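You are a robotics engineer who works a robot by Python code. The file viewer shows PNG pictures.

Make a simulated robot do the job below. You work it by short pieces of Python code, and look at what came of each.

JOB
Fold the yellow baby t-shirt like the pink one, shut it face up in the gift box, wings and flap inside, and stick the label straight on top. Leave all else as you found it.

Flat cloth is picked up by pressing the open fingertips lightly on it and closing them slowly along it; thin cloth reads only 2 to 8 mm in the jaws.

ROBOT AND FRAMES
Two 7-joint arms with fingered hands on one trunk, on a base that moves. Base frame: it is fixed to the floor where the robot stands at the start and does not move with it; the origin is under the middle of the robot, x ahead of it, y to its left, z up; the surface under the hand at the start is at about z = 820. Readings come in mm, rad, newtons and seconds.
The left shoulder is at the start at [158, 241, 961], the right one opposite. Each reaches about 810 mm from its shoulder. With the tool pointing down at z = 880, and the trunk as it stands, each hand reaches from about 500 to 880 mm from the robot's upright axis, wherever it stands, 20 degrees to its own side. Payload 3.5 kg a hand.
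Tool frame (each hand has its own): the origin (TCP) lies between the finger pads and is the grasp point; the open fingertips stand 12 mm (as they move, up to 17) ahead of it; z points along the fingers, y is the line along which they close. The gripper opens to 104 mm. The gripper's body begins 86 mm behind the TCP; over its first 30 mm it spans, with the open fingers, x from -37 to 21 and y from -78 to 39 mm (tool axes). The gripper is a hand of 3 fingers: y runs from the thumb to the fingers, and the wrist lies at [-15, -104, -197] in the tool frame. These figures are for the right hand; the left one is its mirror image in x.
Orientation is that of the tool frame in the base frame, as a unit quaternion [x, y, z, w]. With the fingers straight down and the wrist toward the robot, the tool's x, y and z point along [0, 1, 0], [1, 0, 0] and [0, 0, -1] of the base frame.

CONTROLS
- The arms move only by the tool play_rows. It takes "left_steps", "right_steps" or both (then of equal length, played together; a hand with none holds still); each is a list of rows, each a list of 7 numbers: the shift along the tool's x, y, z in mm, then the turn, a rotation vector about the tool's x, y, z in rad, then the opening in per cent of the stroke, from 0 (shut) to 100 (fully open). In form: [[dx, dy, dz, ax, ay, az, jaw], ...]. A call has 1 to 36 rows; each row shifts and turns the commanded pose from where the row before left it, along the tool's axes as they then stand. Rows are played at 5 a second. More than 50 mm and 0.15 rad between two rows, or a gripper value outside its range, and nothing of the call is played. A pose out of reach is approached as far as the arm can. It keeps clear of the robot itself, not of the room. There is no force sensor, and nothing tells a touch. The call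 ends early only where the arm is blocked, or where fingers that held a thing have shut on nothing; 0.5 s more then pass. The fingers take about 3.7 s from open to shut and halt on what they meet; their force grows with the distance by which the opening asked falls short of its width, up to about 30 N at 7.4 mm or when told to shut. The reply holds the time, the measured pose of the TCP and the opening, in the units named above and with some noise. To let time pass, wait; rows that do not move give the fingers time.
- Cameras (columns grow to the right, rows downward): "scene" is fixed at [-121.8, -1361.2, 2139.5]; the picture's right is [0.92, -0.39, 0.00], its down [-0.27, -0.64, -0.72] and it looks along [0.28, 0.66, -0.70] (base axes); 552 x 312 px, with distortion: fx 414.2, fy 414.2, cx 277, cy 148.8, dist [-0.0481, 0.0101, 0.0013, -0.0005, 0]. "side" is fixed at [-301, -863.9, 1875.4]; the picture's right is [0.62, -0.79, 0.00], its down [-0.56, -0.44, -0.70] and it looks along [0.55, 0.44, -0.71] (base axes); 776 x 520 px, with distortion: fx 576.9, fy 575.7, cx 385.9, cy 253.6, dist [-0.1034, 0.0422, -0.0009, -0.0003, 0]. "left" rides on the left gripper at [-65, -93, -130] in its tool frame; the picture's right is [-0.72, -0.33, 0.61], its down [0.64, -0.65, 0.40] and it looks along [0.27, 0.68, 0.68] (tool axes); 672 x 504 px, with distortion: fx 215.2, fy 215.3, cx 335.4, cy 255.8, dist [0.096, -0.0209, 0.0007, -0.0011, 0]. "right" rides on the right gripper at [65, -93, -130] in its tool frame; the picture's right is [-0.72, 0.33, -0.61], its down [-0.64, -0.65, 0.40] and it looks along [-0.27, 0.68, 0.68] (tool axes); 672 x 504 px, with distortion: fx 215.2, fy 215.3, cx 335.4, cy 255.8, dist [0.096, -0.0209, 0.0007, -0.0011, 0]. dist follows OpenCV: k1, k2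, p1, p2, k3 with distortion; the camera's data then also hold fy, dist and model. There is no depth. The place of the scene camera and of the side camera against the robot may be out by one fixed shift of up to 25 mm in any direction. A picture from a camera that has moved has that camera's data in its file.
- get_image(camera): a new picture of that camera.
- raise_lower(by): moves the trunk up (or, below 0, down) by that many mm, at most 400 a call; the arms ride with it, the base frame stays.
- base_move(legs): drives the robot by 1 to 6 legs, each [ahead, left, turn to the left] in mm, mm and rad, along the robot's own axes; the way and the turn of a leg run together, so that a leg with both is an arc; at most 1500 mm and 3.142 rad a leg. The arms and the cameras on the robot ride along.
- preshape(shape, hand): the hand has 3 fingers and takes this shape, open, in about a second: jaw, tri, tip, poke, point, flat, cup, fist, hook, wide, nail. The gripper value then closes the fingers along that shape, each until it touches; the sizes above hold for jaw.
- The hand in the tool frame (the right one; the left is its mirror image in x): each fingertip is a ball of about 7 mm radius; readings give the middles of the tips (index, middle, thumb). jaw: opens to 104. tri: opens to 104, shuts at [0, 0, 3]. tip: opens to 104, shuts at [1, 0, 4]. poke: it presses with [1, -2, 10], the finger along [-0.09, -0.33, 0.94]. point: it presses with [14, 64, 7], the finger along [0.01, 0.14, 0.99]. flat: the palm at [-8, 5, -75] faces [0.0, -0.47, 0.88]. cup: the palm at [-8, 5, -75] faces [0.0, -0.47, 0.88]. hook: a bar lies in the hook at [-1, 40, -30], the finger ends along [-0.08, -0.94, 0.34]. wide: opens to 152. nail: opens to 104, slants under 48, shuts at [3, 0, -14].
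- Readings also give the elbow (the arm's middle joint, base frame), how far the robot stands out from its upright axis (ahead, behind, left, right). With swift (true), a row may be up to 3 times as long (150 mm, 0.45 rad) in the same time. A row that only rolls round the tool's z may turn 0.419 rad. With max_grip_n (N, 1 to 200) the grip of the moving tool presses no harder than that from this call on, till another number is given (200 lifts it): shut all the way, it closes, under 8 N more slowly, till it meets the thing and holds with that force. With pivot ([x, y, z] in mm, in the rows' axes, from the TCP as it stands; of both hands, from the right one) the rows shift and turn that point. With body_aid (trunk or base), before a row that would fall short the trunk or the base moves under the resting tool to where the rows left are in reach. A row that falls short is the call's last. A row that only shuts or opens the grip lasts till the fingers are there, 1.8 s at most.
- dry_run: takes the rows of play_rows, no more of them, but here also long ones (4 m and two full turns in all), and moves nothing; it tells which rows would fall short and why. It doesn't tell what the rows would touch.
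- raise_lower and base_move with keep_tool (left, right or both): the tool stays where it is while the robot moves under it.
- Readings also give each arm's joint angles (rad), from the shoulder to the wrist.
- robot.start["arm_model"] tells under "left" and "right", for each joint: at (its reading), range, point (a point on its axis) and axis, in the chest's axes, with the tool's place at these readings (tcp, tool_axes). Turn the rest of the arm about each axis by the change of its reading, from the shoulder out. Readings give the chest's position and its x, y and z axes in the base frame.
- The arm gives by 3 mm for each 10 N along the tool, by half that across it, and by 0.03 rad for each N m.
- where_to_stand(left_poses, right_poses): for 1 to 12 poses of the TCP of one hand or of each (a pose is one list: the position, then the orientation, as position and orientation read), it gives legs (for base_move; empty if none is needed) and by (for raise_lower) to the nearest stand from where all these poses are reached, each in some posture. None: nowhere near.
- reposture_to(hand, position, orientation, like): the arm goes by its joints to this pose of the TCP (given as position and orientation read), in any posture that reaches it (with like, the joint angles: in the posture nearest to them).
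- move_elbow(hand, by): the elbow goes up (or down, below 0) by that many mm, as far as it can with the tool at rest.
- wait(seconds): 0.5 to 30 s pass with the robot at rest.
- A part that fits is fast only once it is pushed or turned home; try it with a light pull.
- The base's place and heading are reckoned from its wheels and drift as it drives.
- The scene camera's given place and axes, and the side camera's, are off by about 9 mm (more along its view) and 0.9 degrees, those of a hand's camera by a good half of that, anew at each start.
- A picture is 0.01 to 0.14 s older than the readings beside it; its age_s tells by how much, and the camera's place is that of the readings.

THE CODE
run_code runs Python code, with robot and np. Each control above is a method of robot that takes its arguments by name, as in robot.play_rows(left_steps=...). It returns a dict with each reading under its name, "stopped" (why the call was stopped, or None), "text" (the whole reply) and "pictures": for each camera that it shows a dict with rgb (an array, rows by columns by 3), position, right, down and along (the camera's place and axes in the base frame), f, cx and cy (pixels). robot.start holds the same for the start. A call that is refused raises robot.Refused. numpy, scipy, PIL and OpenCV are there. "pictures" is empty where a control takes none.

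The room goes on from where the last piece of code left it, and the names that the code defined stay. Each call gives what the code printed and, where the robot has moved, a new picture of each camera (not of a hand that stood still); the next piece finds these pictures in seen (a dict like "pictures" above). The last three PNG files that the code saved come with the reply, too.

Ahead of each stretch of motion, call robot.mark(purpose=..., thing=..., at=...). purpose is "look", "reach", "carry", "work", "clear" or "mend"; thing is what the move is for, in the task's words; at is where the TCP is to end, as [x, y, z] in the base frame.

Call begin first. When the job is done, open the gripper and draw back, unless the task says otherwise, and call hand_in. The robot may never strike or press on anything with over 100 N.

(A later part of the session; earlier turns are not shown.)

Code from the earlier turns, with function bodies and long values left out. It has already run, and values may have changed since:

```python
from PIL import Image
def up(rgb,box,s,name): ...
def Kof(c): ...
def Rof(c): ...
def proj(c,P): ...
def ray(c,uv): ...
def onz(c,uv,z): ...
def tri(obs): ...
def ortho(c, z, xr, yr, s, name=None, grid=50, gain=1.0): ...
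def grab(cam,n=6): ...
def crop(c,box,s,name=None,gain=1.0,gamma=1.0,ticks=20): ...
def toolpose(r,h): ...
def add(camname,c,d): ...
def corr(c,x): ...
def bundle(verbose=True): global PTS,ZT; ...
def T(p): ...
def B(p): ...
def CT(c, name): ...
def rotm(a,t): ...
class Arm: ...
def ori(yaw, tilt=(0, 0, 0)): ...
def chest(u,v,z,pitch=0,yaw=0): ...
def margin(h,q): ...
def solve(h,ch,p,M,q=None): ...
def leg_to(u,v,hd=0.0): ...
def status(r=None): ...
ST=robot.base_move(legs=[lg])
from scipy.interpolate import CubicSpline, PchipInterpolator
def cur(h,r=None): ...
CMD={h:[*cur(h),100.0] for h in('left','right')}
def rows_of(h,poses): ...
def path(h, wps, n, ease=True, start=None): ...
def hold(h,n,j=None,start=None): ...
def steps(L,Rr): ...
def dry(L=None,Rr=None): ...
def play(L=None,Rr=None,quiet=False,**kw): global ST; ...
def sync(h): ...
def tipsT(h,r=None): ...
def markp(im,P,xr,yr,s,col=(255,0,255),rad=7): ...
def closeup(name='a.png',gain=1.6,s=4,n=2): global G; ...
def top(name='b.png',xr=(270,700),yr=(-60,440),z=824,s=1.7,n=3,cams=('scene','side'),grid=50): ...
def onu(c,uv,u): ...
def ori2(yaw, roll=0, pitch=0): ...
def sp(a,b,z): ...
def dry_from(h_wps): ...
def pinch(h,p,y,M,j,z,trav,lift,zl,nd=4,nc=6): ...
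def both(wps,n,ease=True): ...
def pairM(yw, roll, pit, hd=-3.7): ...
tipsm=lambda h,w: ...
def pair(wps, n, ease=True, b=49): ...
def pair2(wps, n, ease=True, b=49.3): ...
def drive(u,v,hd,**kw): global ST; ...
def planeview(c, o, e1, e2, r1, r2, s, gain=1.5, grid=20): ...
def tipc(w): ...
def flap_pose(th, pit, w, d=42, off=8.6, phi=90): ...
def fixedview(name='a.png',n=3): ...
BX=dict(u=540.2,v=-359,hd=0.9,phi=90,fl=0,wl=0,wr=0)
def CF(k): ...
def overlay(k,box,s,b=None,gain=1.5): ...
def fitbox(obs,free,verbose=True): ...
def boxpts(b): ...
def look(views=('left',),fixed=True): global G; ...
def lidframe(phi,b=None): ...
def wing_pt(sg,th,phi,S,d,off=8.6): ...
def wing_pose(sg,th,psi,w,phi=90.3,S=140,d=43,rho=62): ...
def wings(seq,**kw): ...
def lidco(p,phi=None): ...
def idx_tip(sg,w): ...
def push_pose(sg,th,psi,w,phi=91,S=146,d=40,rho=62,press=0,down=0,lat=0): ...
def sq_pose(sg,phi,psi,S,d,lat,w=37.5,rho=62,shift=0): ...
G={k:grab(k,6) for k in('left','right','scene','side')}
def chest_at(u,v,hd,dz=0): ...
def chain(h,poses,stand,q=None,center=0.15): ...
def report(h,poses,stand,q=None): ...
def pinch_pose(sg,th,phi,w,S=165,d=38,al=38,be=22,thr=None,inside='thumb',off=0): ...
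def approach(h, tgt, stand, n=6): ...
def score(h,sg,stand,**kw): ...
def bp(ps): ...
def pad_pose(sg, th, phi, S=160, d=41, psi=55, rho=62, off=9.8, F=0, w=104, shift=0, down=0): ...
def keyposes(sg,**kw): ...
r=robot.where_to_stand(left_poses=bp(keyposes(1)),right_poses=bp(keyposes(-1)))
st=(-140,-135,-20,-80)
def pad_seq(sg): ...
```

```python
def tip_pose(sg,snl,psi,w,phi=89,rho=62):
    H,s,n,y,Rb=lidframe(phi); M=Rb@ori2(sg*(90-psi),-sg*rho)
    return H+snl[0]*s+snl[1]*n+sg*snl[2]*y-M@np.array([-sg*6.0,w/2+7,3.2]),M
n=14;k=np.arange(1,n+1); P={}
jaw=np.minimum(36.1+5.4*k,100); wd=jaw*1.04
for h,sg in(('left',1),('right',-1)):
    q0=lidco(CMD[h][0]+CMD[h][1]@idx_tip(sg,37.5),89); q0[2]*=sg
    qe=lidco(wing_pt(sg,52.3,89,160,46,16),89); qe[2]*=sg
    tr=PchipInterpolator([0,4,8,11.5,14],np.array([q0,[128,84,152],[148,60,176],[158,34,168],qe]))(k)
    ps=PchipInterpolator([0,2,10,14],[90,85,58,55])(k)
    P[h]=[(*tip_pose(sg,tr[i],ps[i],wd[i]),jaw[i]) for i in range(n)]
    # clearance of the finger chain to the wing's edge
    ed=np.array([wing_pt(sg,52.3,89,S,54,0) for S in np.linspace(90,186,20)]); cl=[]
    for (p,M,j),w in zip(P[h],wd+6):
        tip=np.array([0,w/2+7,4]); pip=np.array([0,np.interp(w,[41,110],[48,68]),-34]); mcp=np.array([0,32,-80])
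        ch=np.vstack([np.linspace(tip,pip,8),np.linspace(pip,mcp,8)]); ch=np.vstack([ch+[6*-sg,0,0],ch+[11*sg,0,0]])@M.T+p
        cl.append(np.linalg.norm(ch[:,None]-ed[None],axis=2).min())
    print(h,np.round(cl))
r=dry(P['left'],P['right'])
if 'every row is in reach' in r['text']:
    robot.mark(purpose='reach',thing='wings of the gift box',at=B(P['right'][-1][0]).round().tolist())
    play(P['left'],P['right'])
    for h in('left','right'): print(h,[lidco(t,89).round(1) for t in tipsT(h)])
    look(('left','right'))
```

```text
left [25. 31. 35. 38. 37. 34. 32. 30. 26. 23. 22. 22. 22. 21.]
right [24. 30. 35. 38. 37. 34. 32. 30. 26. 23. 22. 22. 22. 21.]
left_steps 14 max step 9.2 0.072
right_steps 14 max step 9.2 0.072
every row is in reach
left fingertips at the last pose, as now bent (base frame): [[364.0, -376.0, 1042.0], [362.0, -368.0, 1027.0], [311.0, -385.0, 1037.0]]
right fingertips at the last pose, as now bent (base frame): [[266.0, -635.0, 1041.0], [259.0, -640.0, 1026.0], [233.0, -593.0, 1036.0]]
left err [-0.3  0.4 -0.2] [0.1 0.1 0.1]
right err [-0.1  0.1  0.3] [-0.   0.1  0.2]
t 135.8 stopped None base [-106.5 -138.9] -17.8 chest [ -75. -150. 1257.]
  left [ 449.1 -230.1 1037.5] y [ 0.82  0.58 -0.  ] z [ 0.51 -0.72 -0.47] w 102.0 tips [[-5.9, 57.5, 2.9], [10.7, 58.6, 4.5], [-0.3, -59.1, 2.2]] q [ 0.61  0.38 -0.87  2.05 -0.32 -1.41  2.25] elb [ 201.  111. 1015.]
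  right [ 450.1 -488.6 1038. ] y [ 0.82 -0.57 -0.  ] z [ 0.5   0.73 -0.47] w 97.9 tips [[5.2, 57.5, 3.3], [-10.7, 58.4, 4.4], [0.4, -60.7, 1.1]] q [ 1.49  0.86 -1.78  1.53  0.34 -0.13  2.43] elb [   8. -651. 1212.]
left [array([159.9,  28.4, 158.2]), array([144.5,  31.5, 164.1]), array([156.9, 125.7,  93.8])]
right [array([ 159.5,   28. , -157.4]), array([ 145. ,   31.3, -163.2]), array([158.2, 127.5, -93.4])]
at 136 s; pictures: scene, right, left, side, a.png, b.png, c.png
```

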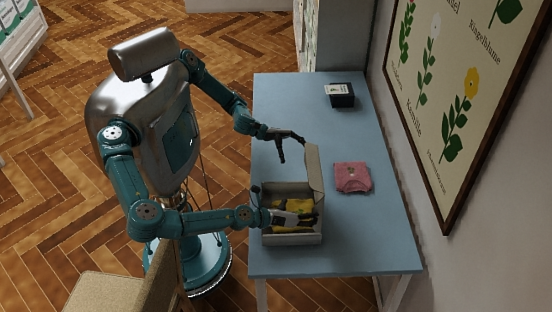

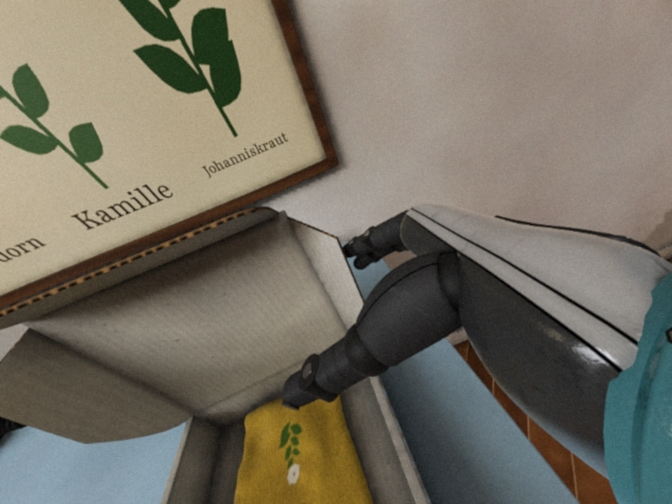

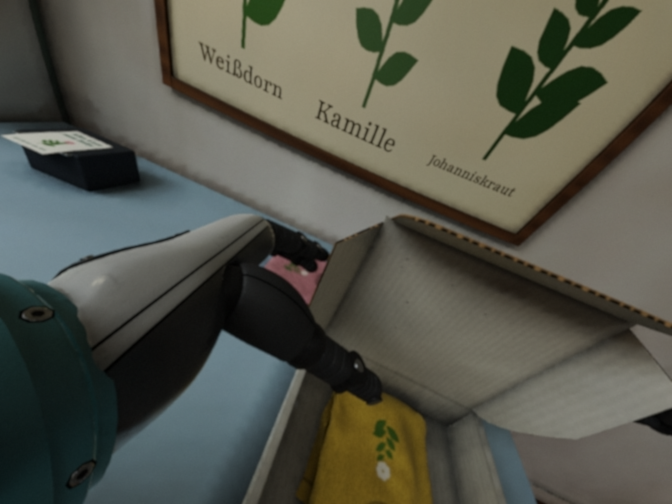

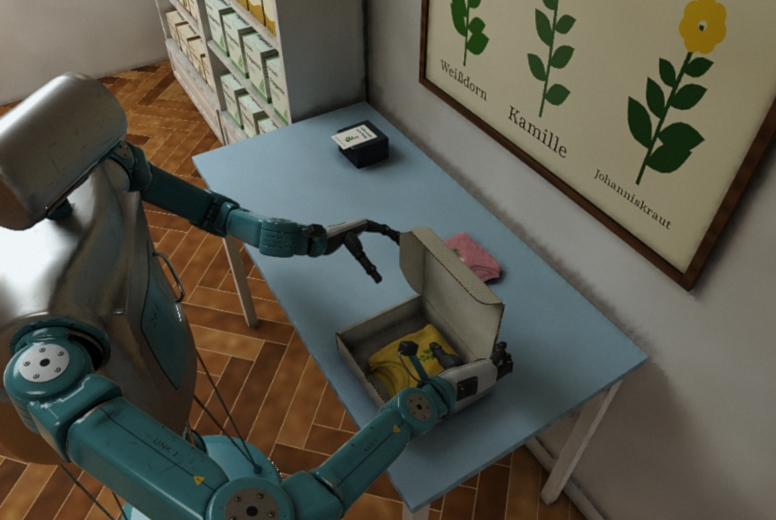

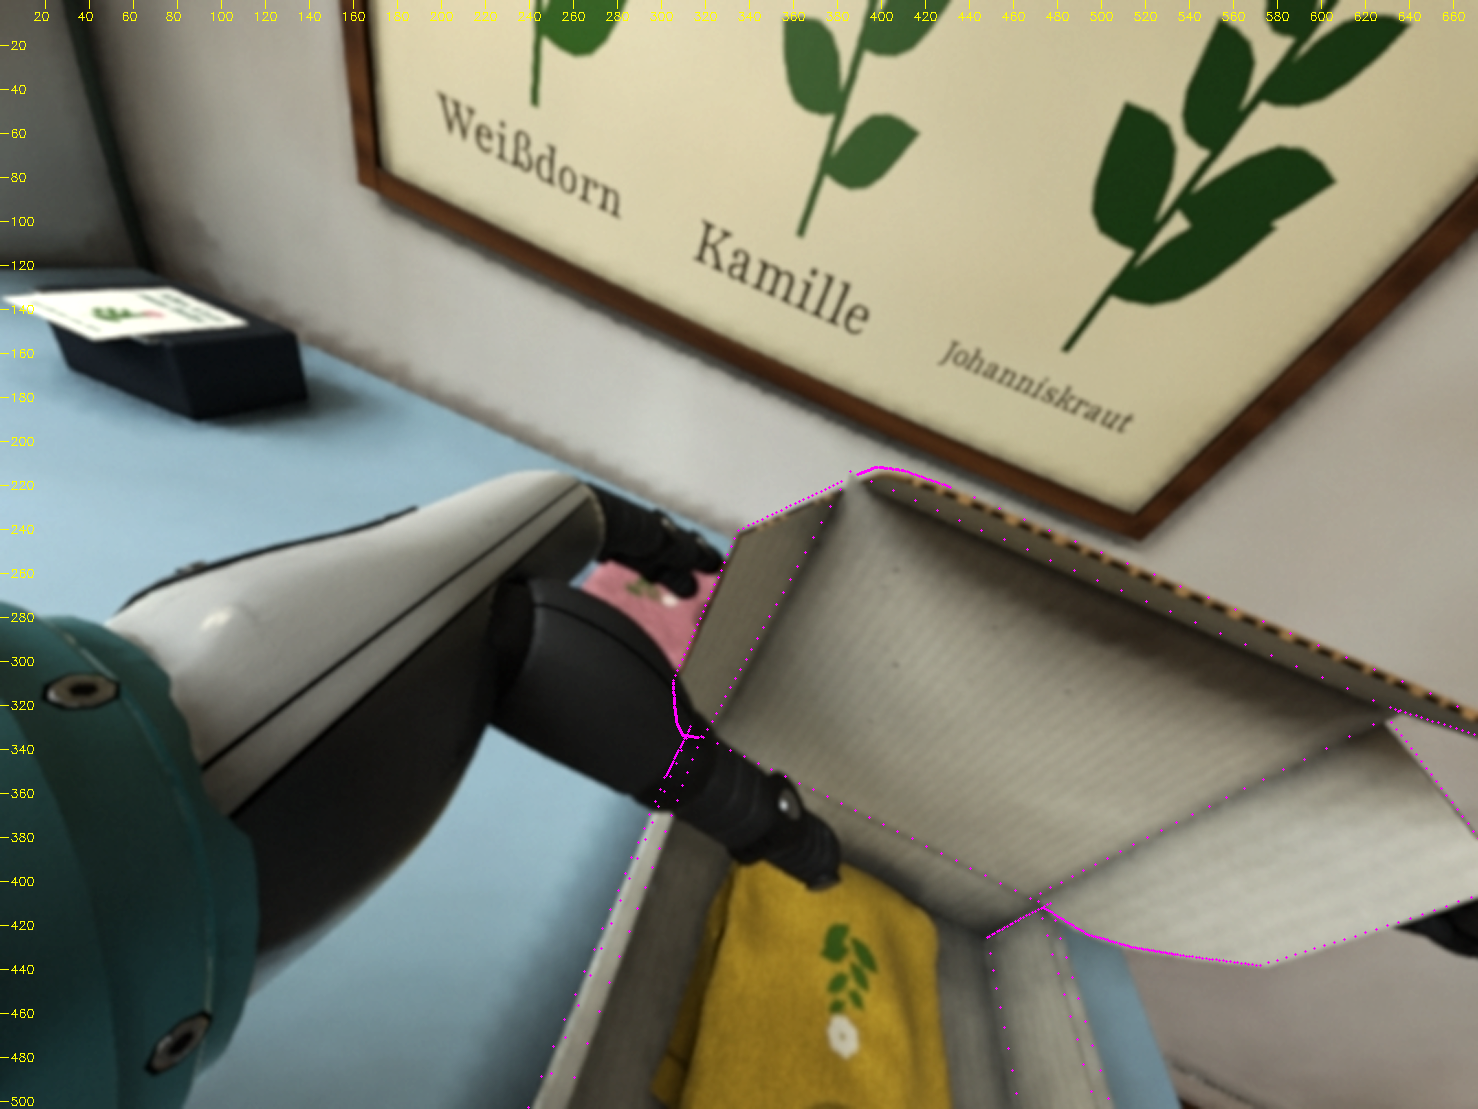

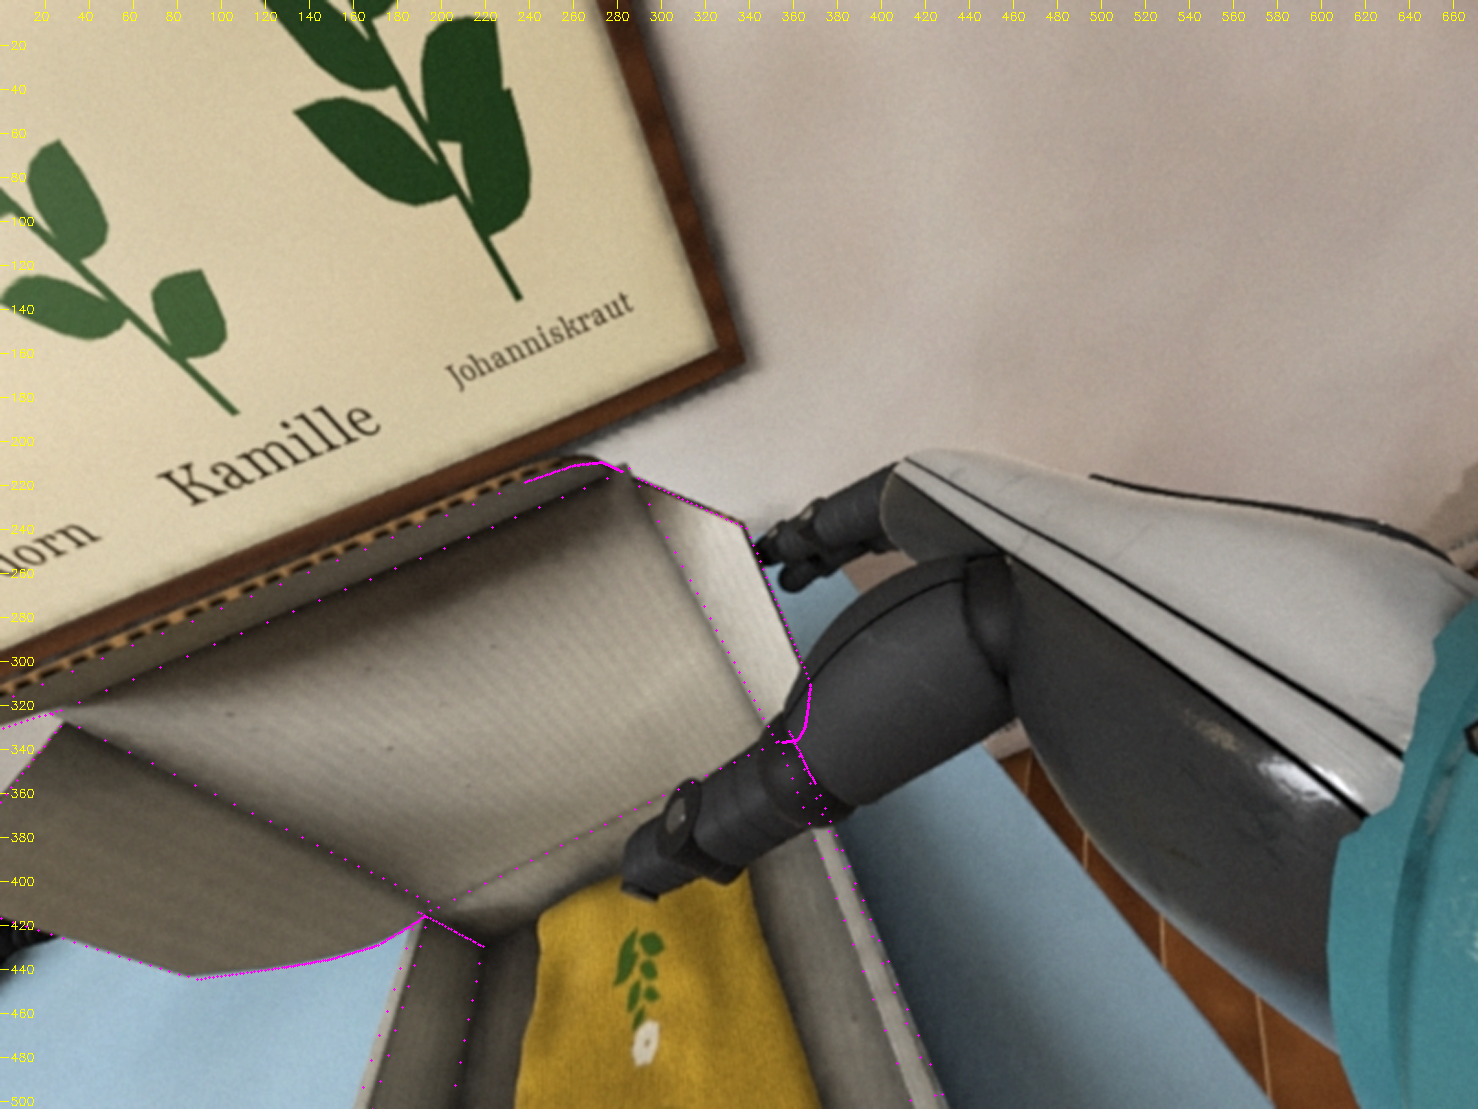

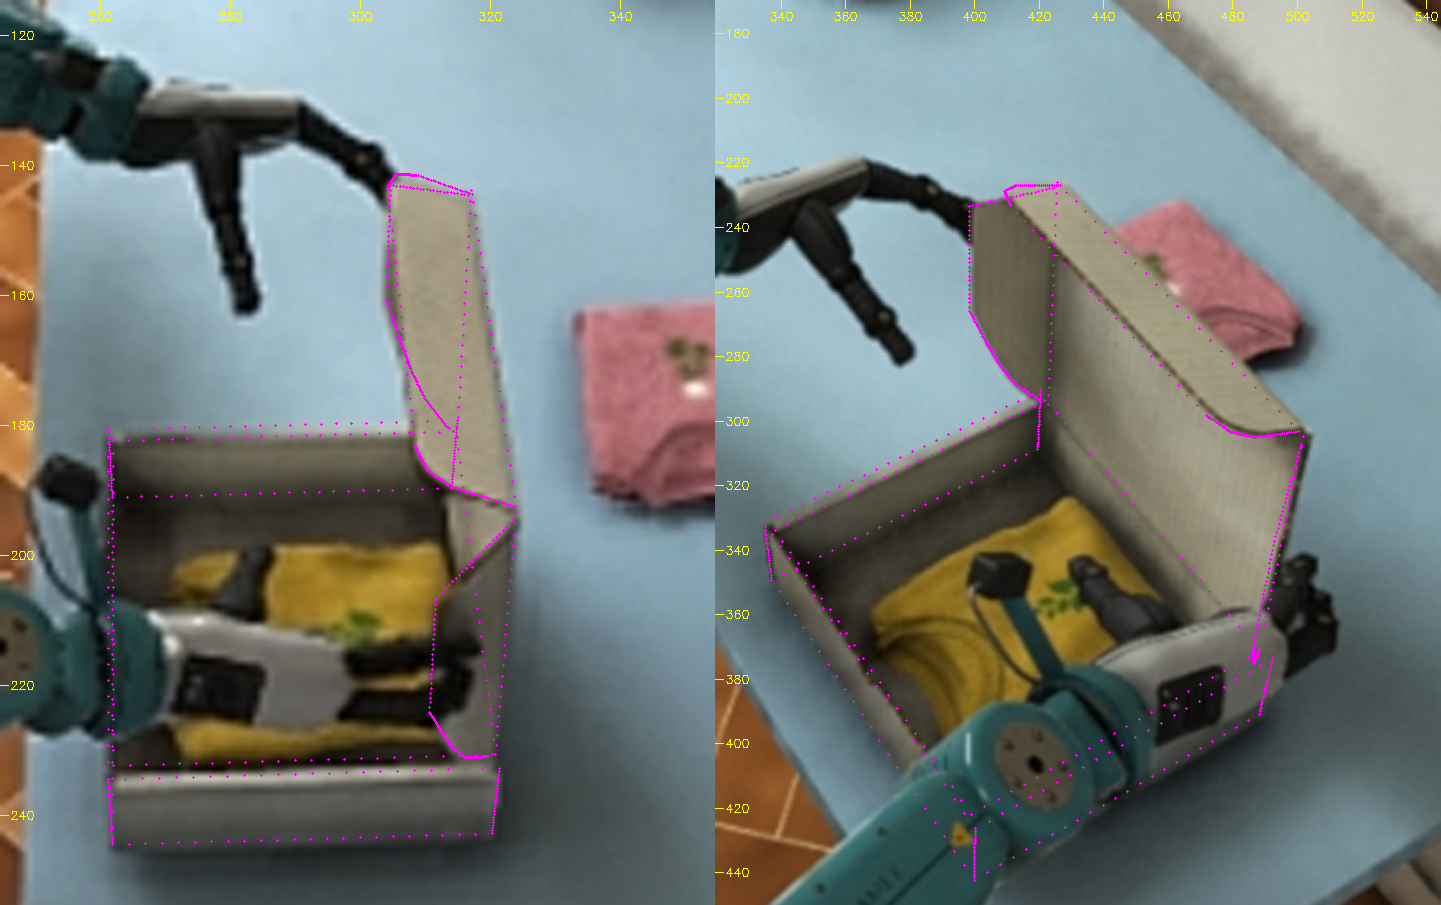

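```python
def pads(seq,**kw):
    return [[(*pad_pose(sg,th,phi,d=d,F=F,off=off,w=101,down=dn,**kw),100) for th,phi,d,F,off,dn in seq] for sg in(1,-1)]
seq=[(52.3,89,46,0,12.5,0),(53,89,45.3,0.2,9.8,0)]
for th in(58,64,70,76,82,87,91,93):
    seq.append((th,89,45.3-6.7*np.radians(th-53),9.5*(th-52)/41,9.8,1.0*(th-52)/41))
for phi in(87.5,85,82.5,81): seq.append((93,phi,40.6,9.5,9.8,1))
L,Rr=pads(seq)
r=dry(L,Rr)
if 'every row is in reach' in r['text']:
    robot.mark(purpose='work',thing='wings and lid of the gift box',at=B(Rr[-1][0]).round().tolist())
    play(L,Rr)
    BX.update(wl=93,wr=93,phi=81)
    for h in('left','right'): print(h,[lidco(t).round(1) for t in tipsT(h)])
    look(('left','right'))
```

```text
left_steps 14 max step 7.2 0.0
right_steps 14 max step 7.2 0.0
every row is in reach
left fingertips at the last pose, as now bent (base frame): [[345.0, -389.0, 1032.0], [344.0, -382.0, 1017.0], [231.0, -415.0, 1027.0]]
right fingertips at the last pose, as now bent (base frame): [[261.0, -612.0, 1032.0], [256.0, -617.0, 1016.0], [191.0, -517.0, 1027.0]]
left err [-0.4  0.5  0.3] [-0.  -0.1  0.4]
right err [ 0.2 -1.   0.7] [-0.1  0.  -0.3]
t 139.0 stopped None base [-106.5 -138.9] -17.8 chest [ -75. -150. 1256.]
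  left [ 410.8 -268.6 1028. ] y [0.81 0.58 0.  ] z [ 0.51 -0.72 -0.47] w 101.5 tips [[-6.0, 62.0, 1.7], [10.7, 58.6, 4.5], [0.1, -60.2, 1.4]] q [ 0.6   0.26 -0.98  2.03 -0.45 -1.49  2.29] elb [ 189.   76. 1004.]
  right [ 412.  -451.2 1028.4] y [ 0.82 -0.57  0.  ] z [ 0.51  0.72 -0.47] w 94.8 tips [[6.4, 51.9, 3.4], [-10.7, 58.4, 4.4], [0.4, -60.7, 1.1]] q [ 1.31  0.93 -1.59  1.77  0.21 -0.32  2.45] elb [ -20. -657. 1184.]
left [array([159.1,  42.3, 123.4]), array([144.2,  50.6, 125.8]), array([169.7, 143.3,  55.3])]
right [array([ 160.1,   48.8, -116.6]), array([ 144.6,   50.1, -126.2]), array([170.7, 143.1, -55.5])]
at 147 s; pictures: scene, right, left, side, a.png, b.png, c.png
```

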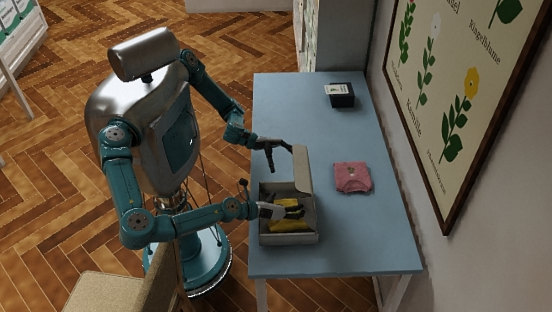

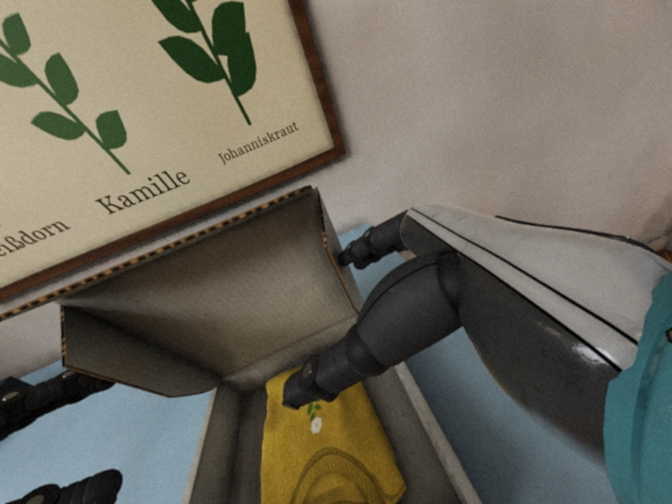

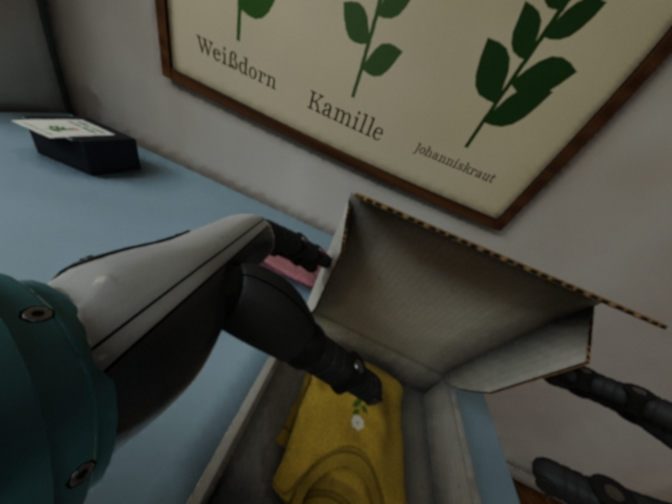

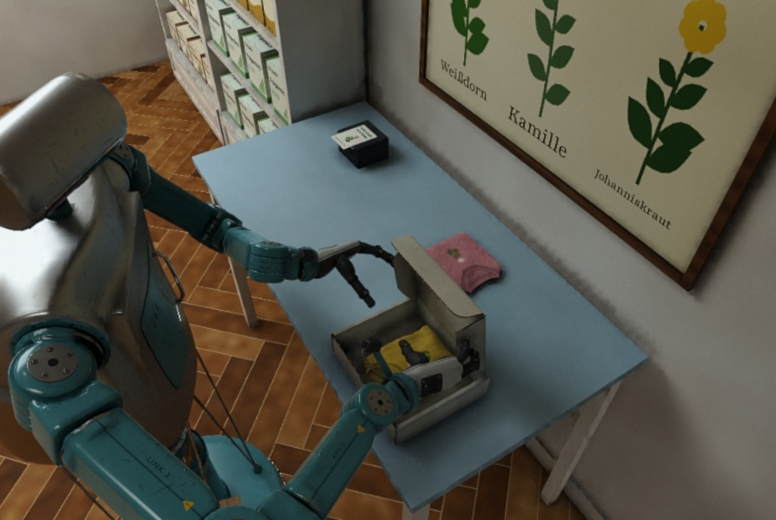

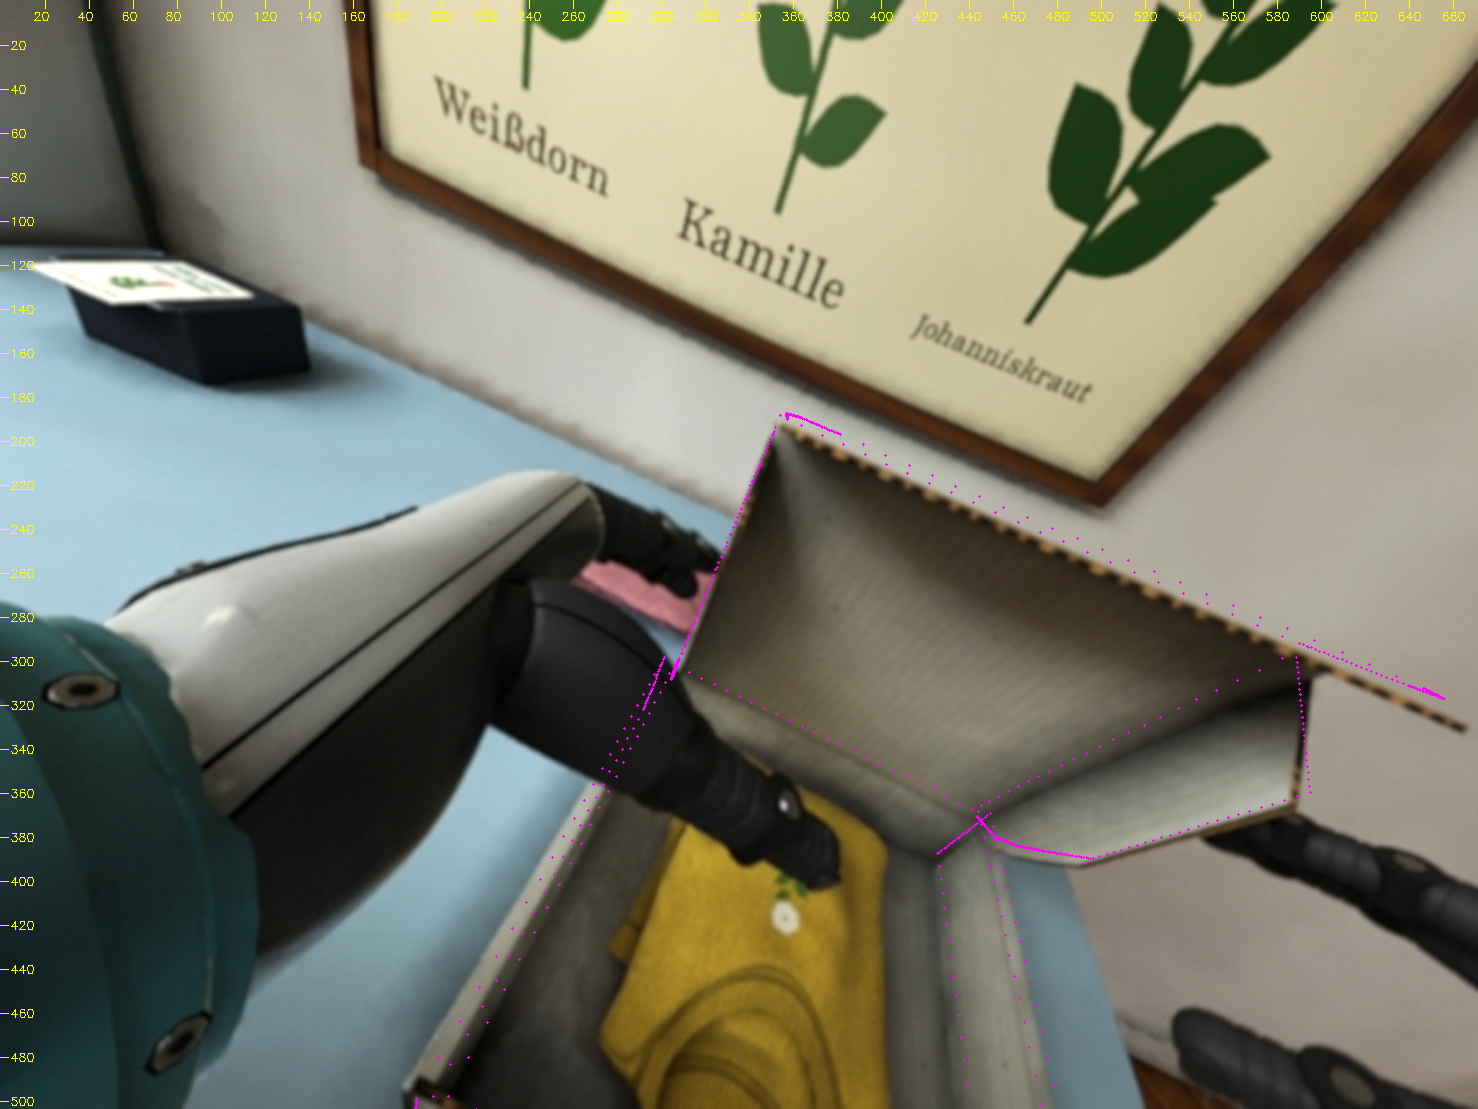

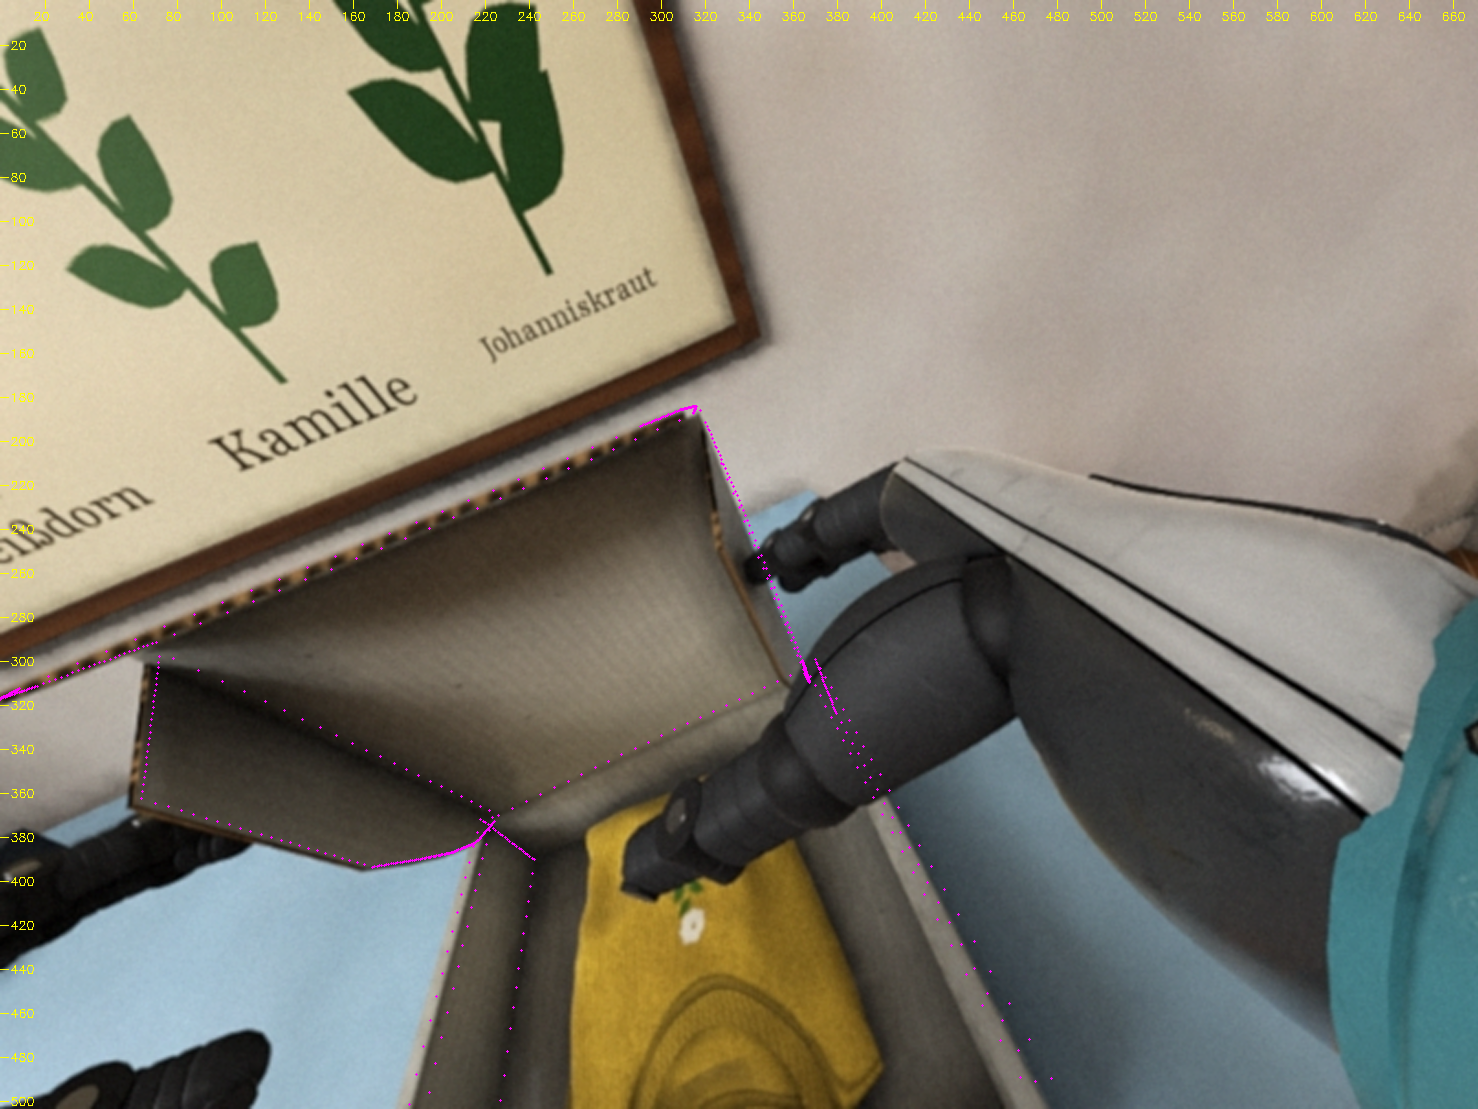

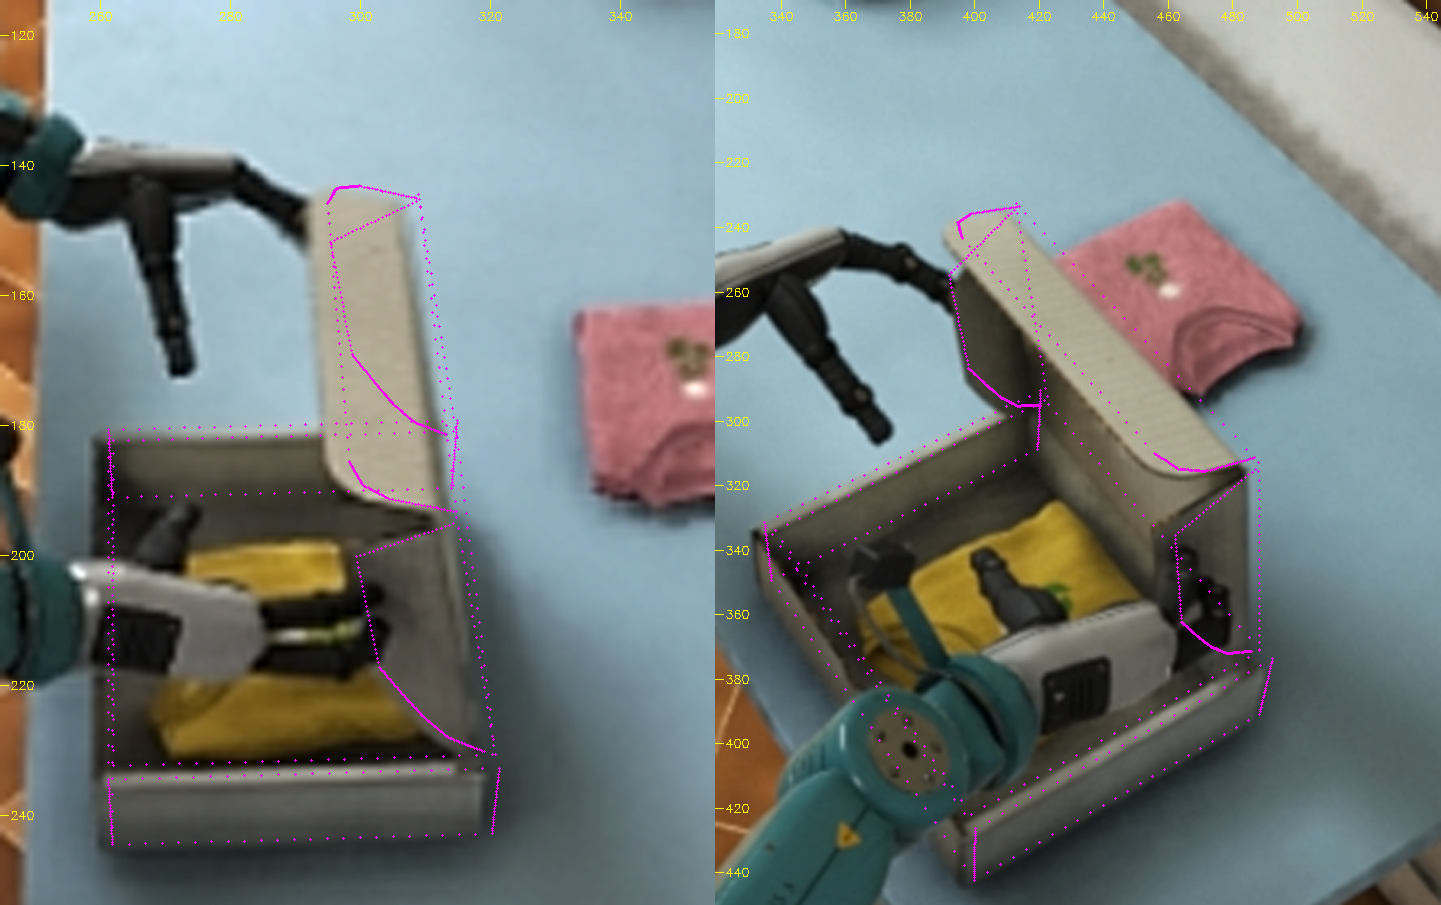

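```python
ims=[]
for i in range(4):
    a=robot.get_image(camera='left'); b=robot.get_image(camera='right')
    for r in(a,b):
        print(r.get('time_s'),r.get('left_fingertips'),r.get('right_fingertips'),r.get('left_position'),r.get('right_position'))
    ims.append(np.vstack([crop(a['pictures']['left'],(290,180,380,320),4,gain=1.8),crop(b['pictures']['right'],(295,180,385,320),4,gain=1.4)]))
Image.fromarray(np.hstack(ims)).save('a.png')
print(a['text'][:600])
```

```text
None None None None None
None None None None None
None None None None None
None None None None None
None None None None None
None None None None None
None None None None None
None None None None None
taken
at 153 s; pictures: a.png
```

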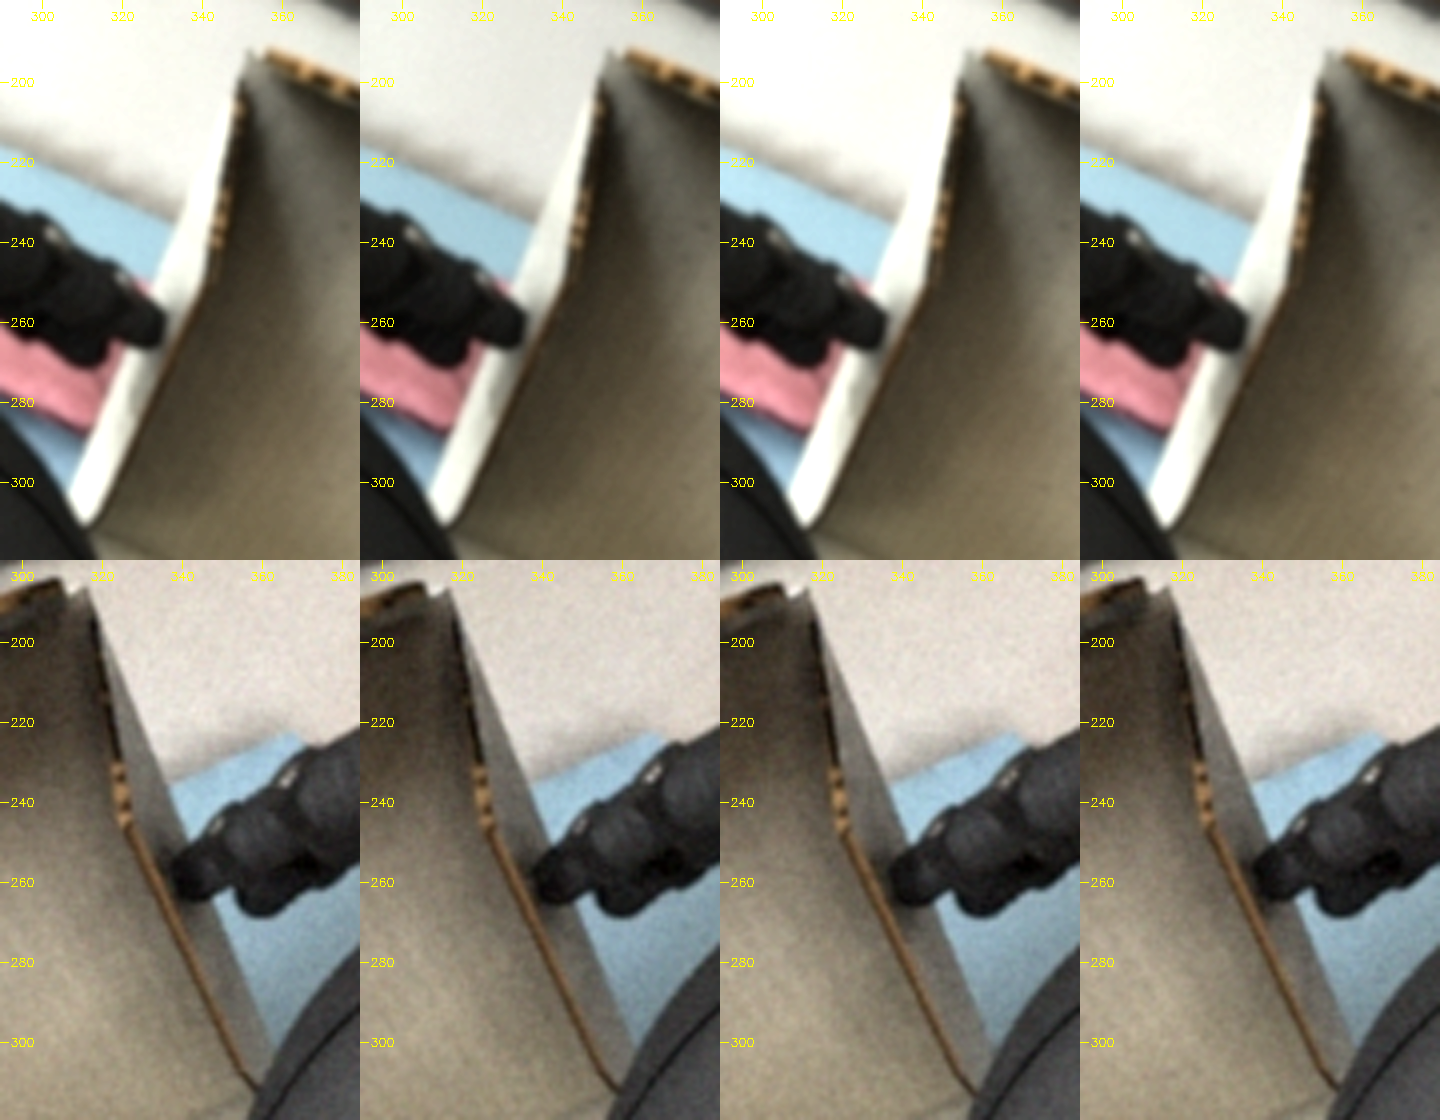

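```python
BX.update(u=523.8,phi=80.3,wl=103,wr=103)
TIP={'left':np.array([-6,52.5,3.4]),'right':np.array([6,52,3.4])}
def arc(phis,dS=0,dlat=0,dd=0):
    out={}
    for h,sg in(('left',1),('right',-1)):
        p,M,j=CMD[h]; q=lidco(p+M@TIP[h]); out[h]=[]
        for i,ph in enumerate(phis):
            t=(i+1)/len(phis); H,s,n,y,Rb=lidframe(ph)
            out[h].append((H+(q[0]+dS*min(1,2*t))*s+(q[1]+dd*t)*n+(q[2]+sg*dlat*t)*y-M@TIP[h],M,j))
        print(h,'contact',q.round(1))
    return out['left'],out['right']
def quick(views=('left','right')):
    global G
    G={k:grab(k,1) for k in('left','right','scene','side')}
    for v,nm in zip(views,('a.png','b.png')): Image.fromarray(overlay(v,(0,0,672,504),2.2,gain=1.5 if v=='left' else 1.2)).save(nm)
    a=overlay('scene',(245,115,355,255),6.5);b=overlay('side',(320,170,545,452),910/282)
    Image.fromarray(np.hstack([a[:905],b[:905]])).save('c.png')
L,Rr=arc([79,76.5,73.5,70.5,67.5,64.5,61.5,59,57,56],dS=-1)
robot.mark(purpose='work',thing='lid of the gift box',at=B(Rr[-1][0]).round().tolist())
play(L,Rr)
BX['phi']=56
for h in('left','right'): print(h,[lidco(t).round(1) for t in tipsT(h)])
quick()
```

```text
left contact [158.4  39.8 115.9]
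right contact [ 158.5   40.2 -115.6]
left err [-0.5 -0.4  0.8] [-0.   0.1  0.2]
right err [-0.7 -0.3  0.4] [-0.1  0.   0.2]
t 156.6 stopped None base [-106.5 -138.9] -17.8 chest [ -75. -150. 1257.]
  left [ 355.7 -269.7  987.3] y [ 0.82  0.58 -0.  ] z [ 0.51 -0.72 -0.47] w 103.0 tips [[-5.9, 53.9, 3.8], [10.7, 58.6, 4.5], [0.1, -60.2, 1.4]] q [ 0.47  0.26 -1.09  2.06 -0.62 -1.51  2.37] elb [153.  85. 983.]
  right [ 356.  -450.8  986.8] y [ 0.82 -0.57  0.  ] z [ 0.5   0.73 -0.47] w 97.4 tips [[7.0, 57.9, 2.2], [-10.7, 58.4, 4.4], [0.4, -60.7, 1.1]] q [ 1.02  1.04 -1.41  1.9  -0.02 -0.32  2.51] elb [ -69. -662. 1152.]
left [array([157.3,  39. , 116.2]), array([145. ,  47.6, 124.8]), array([207.8, 120.9,  54.5])]
right [array([ 156.9,   35.9, -119.7]), array([ 144.9,   47.9, -125.2]), array([208.2, 121.6, -55.3])]
at 160 s; pictures: scene, right, left, side, a.png, b.png, c.png
```

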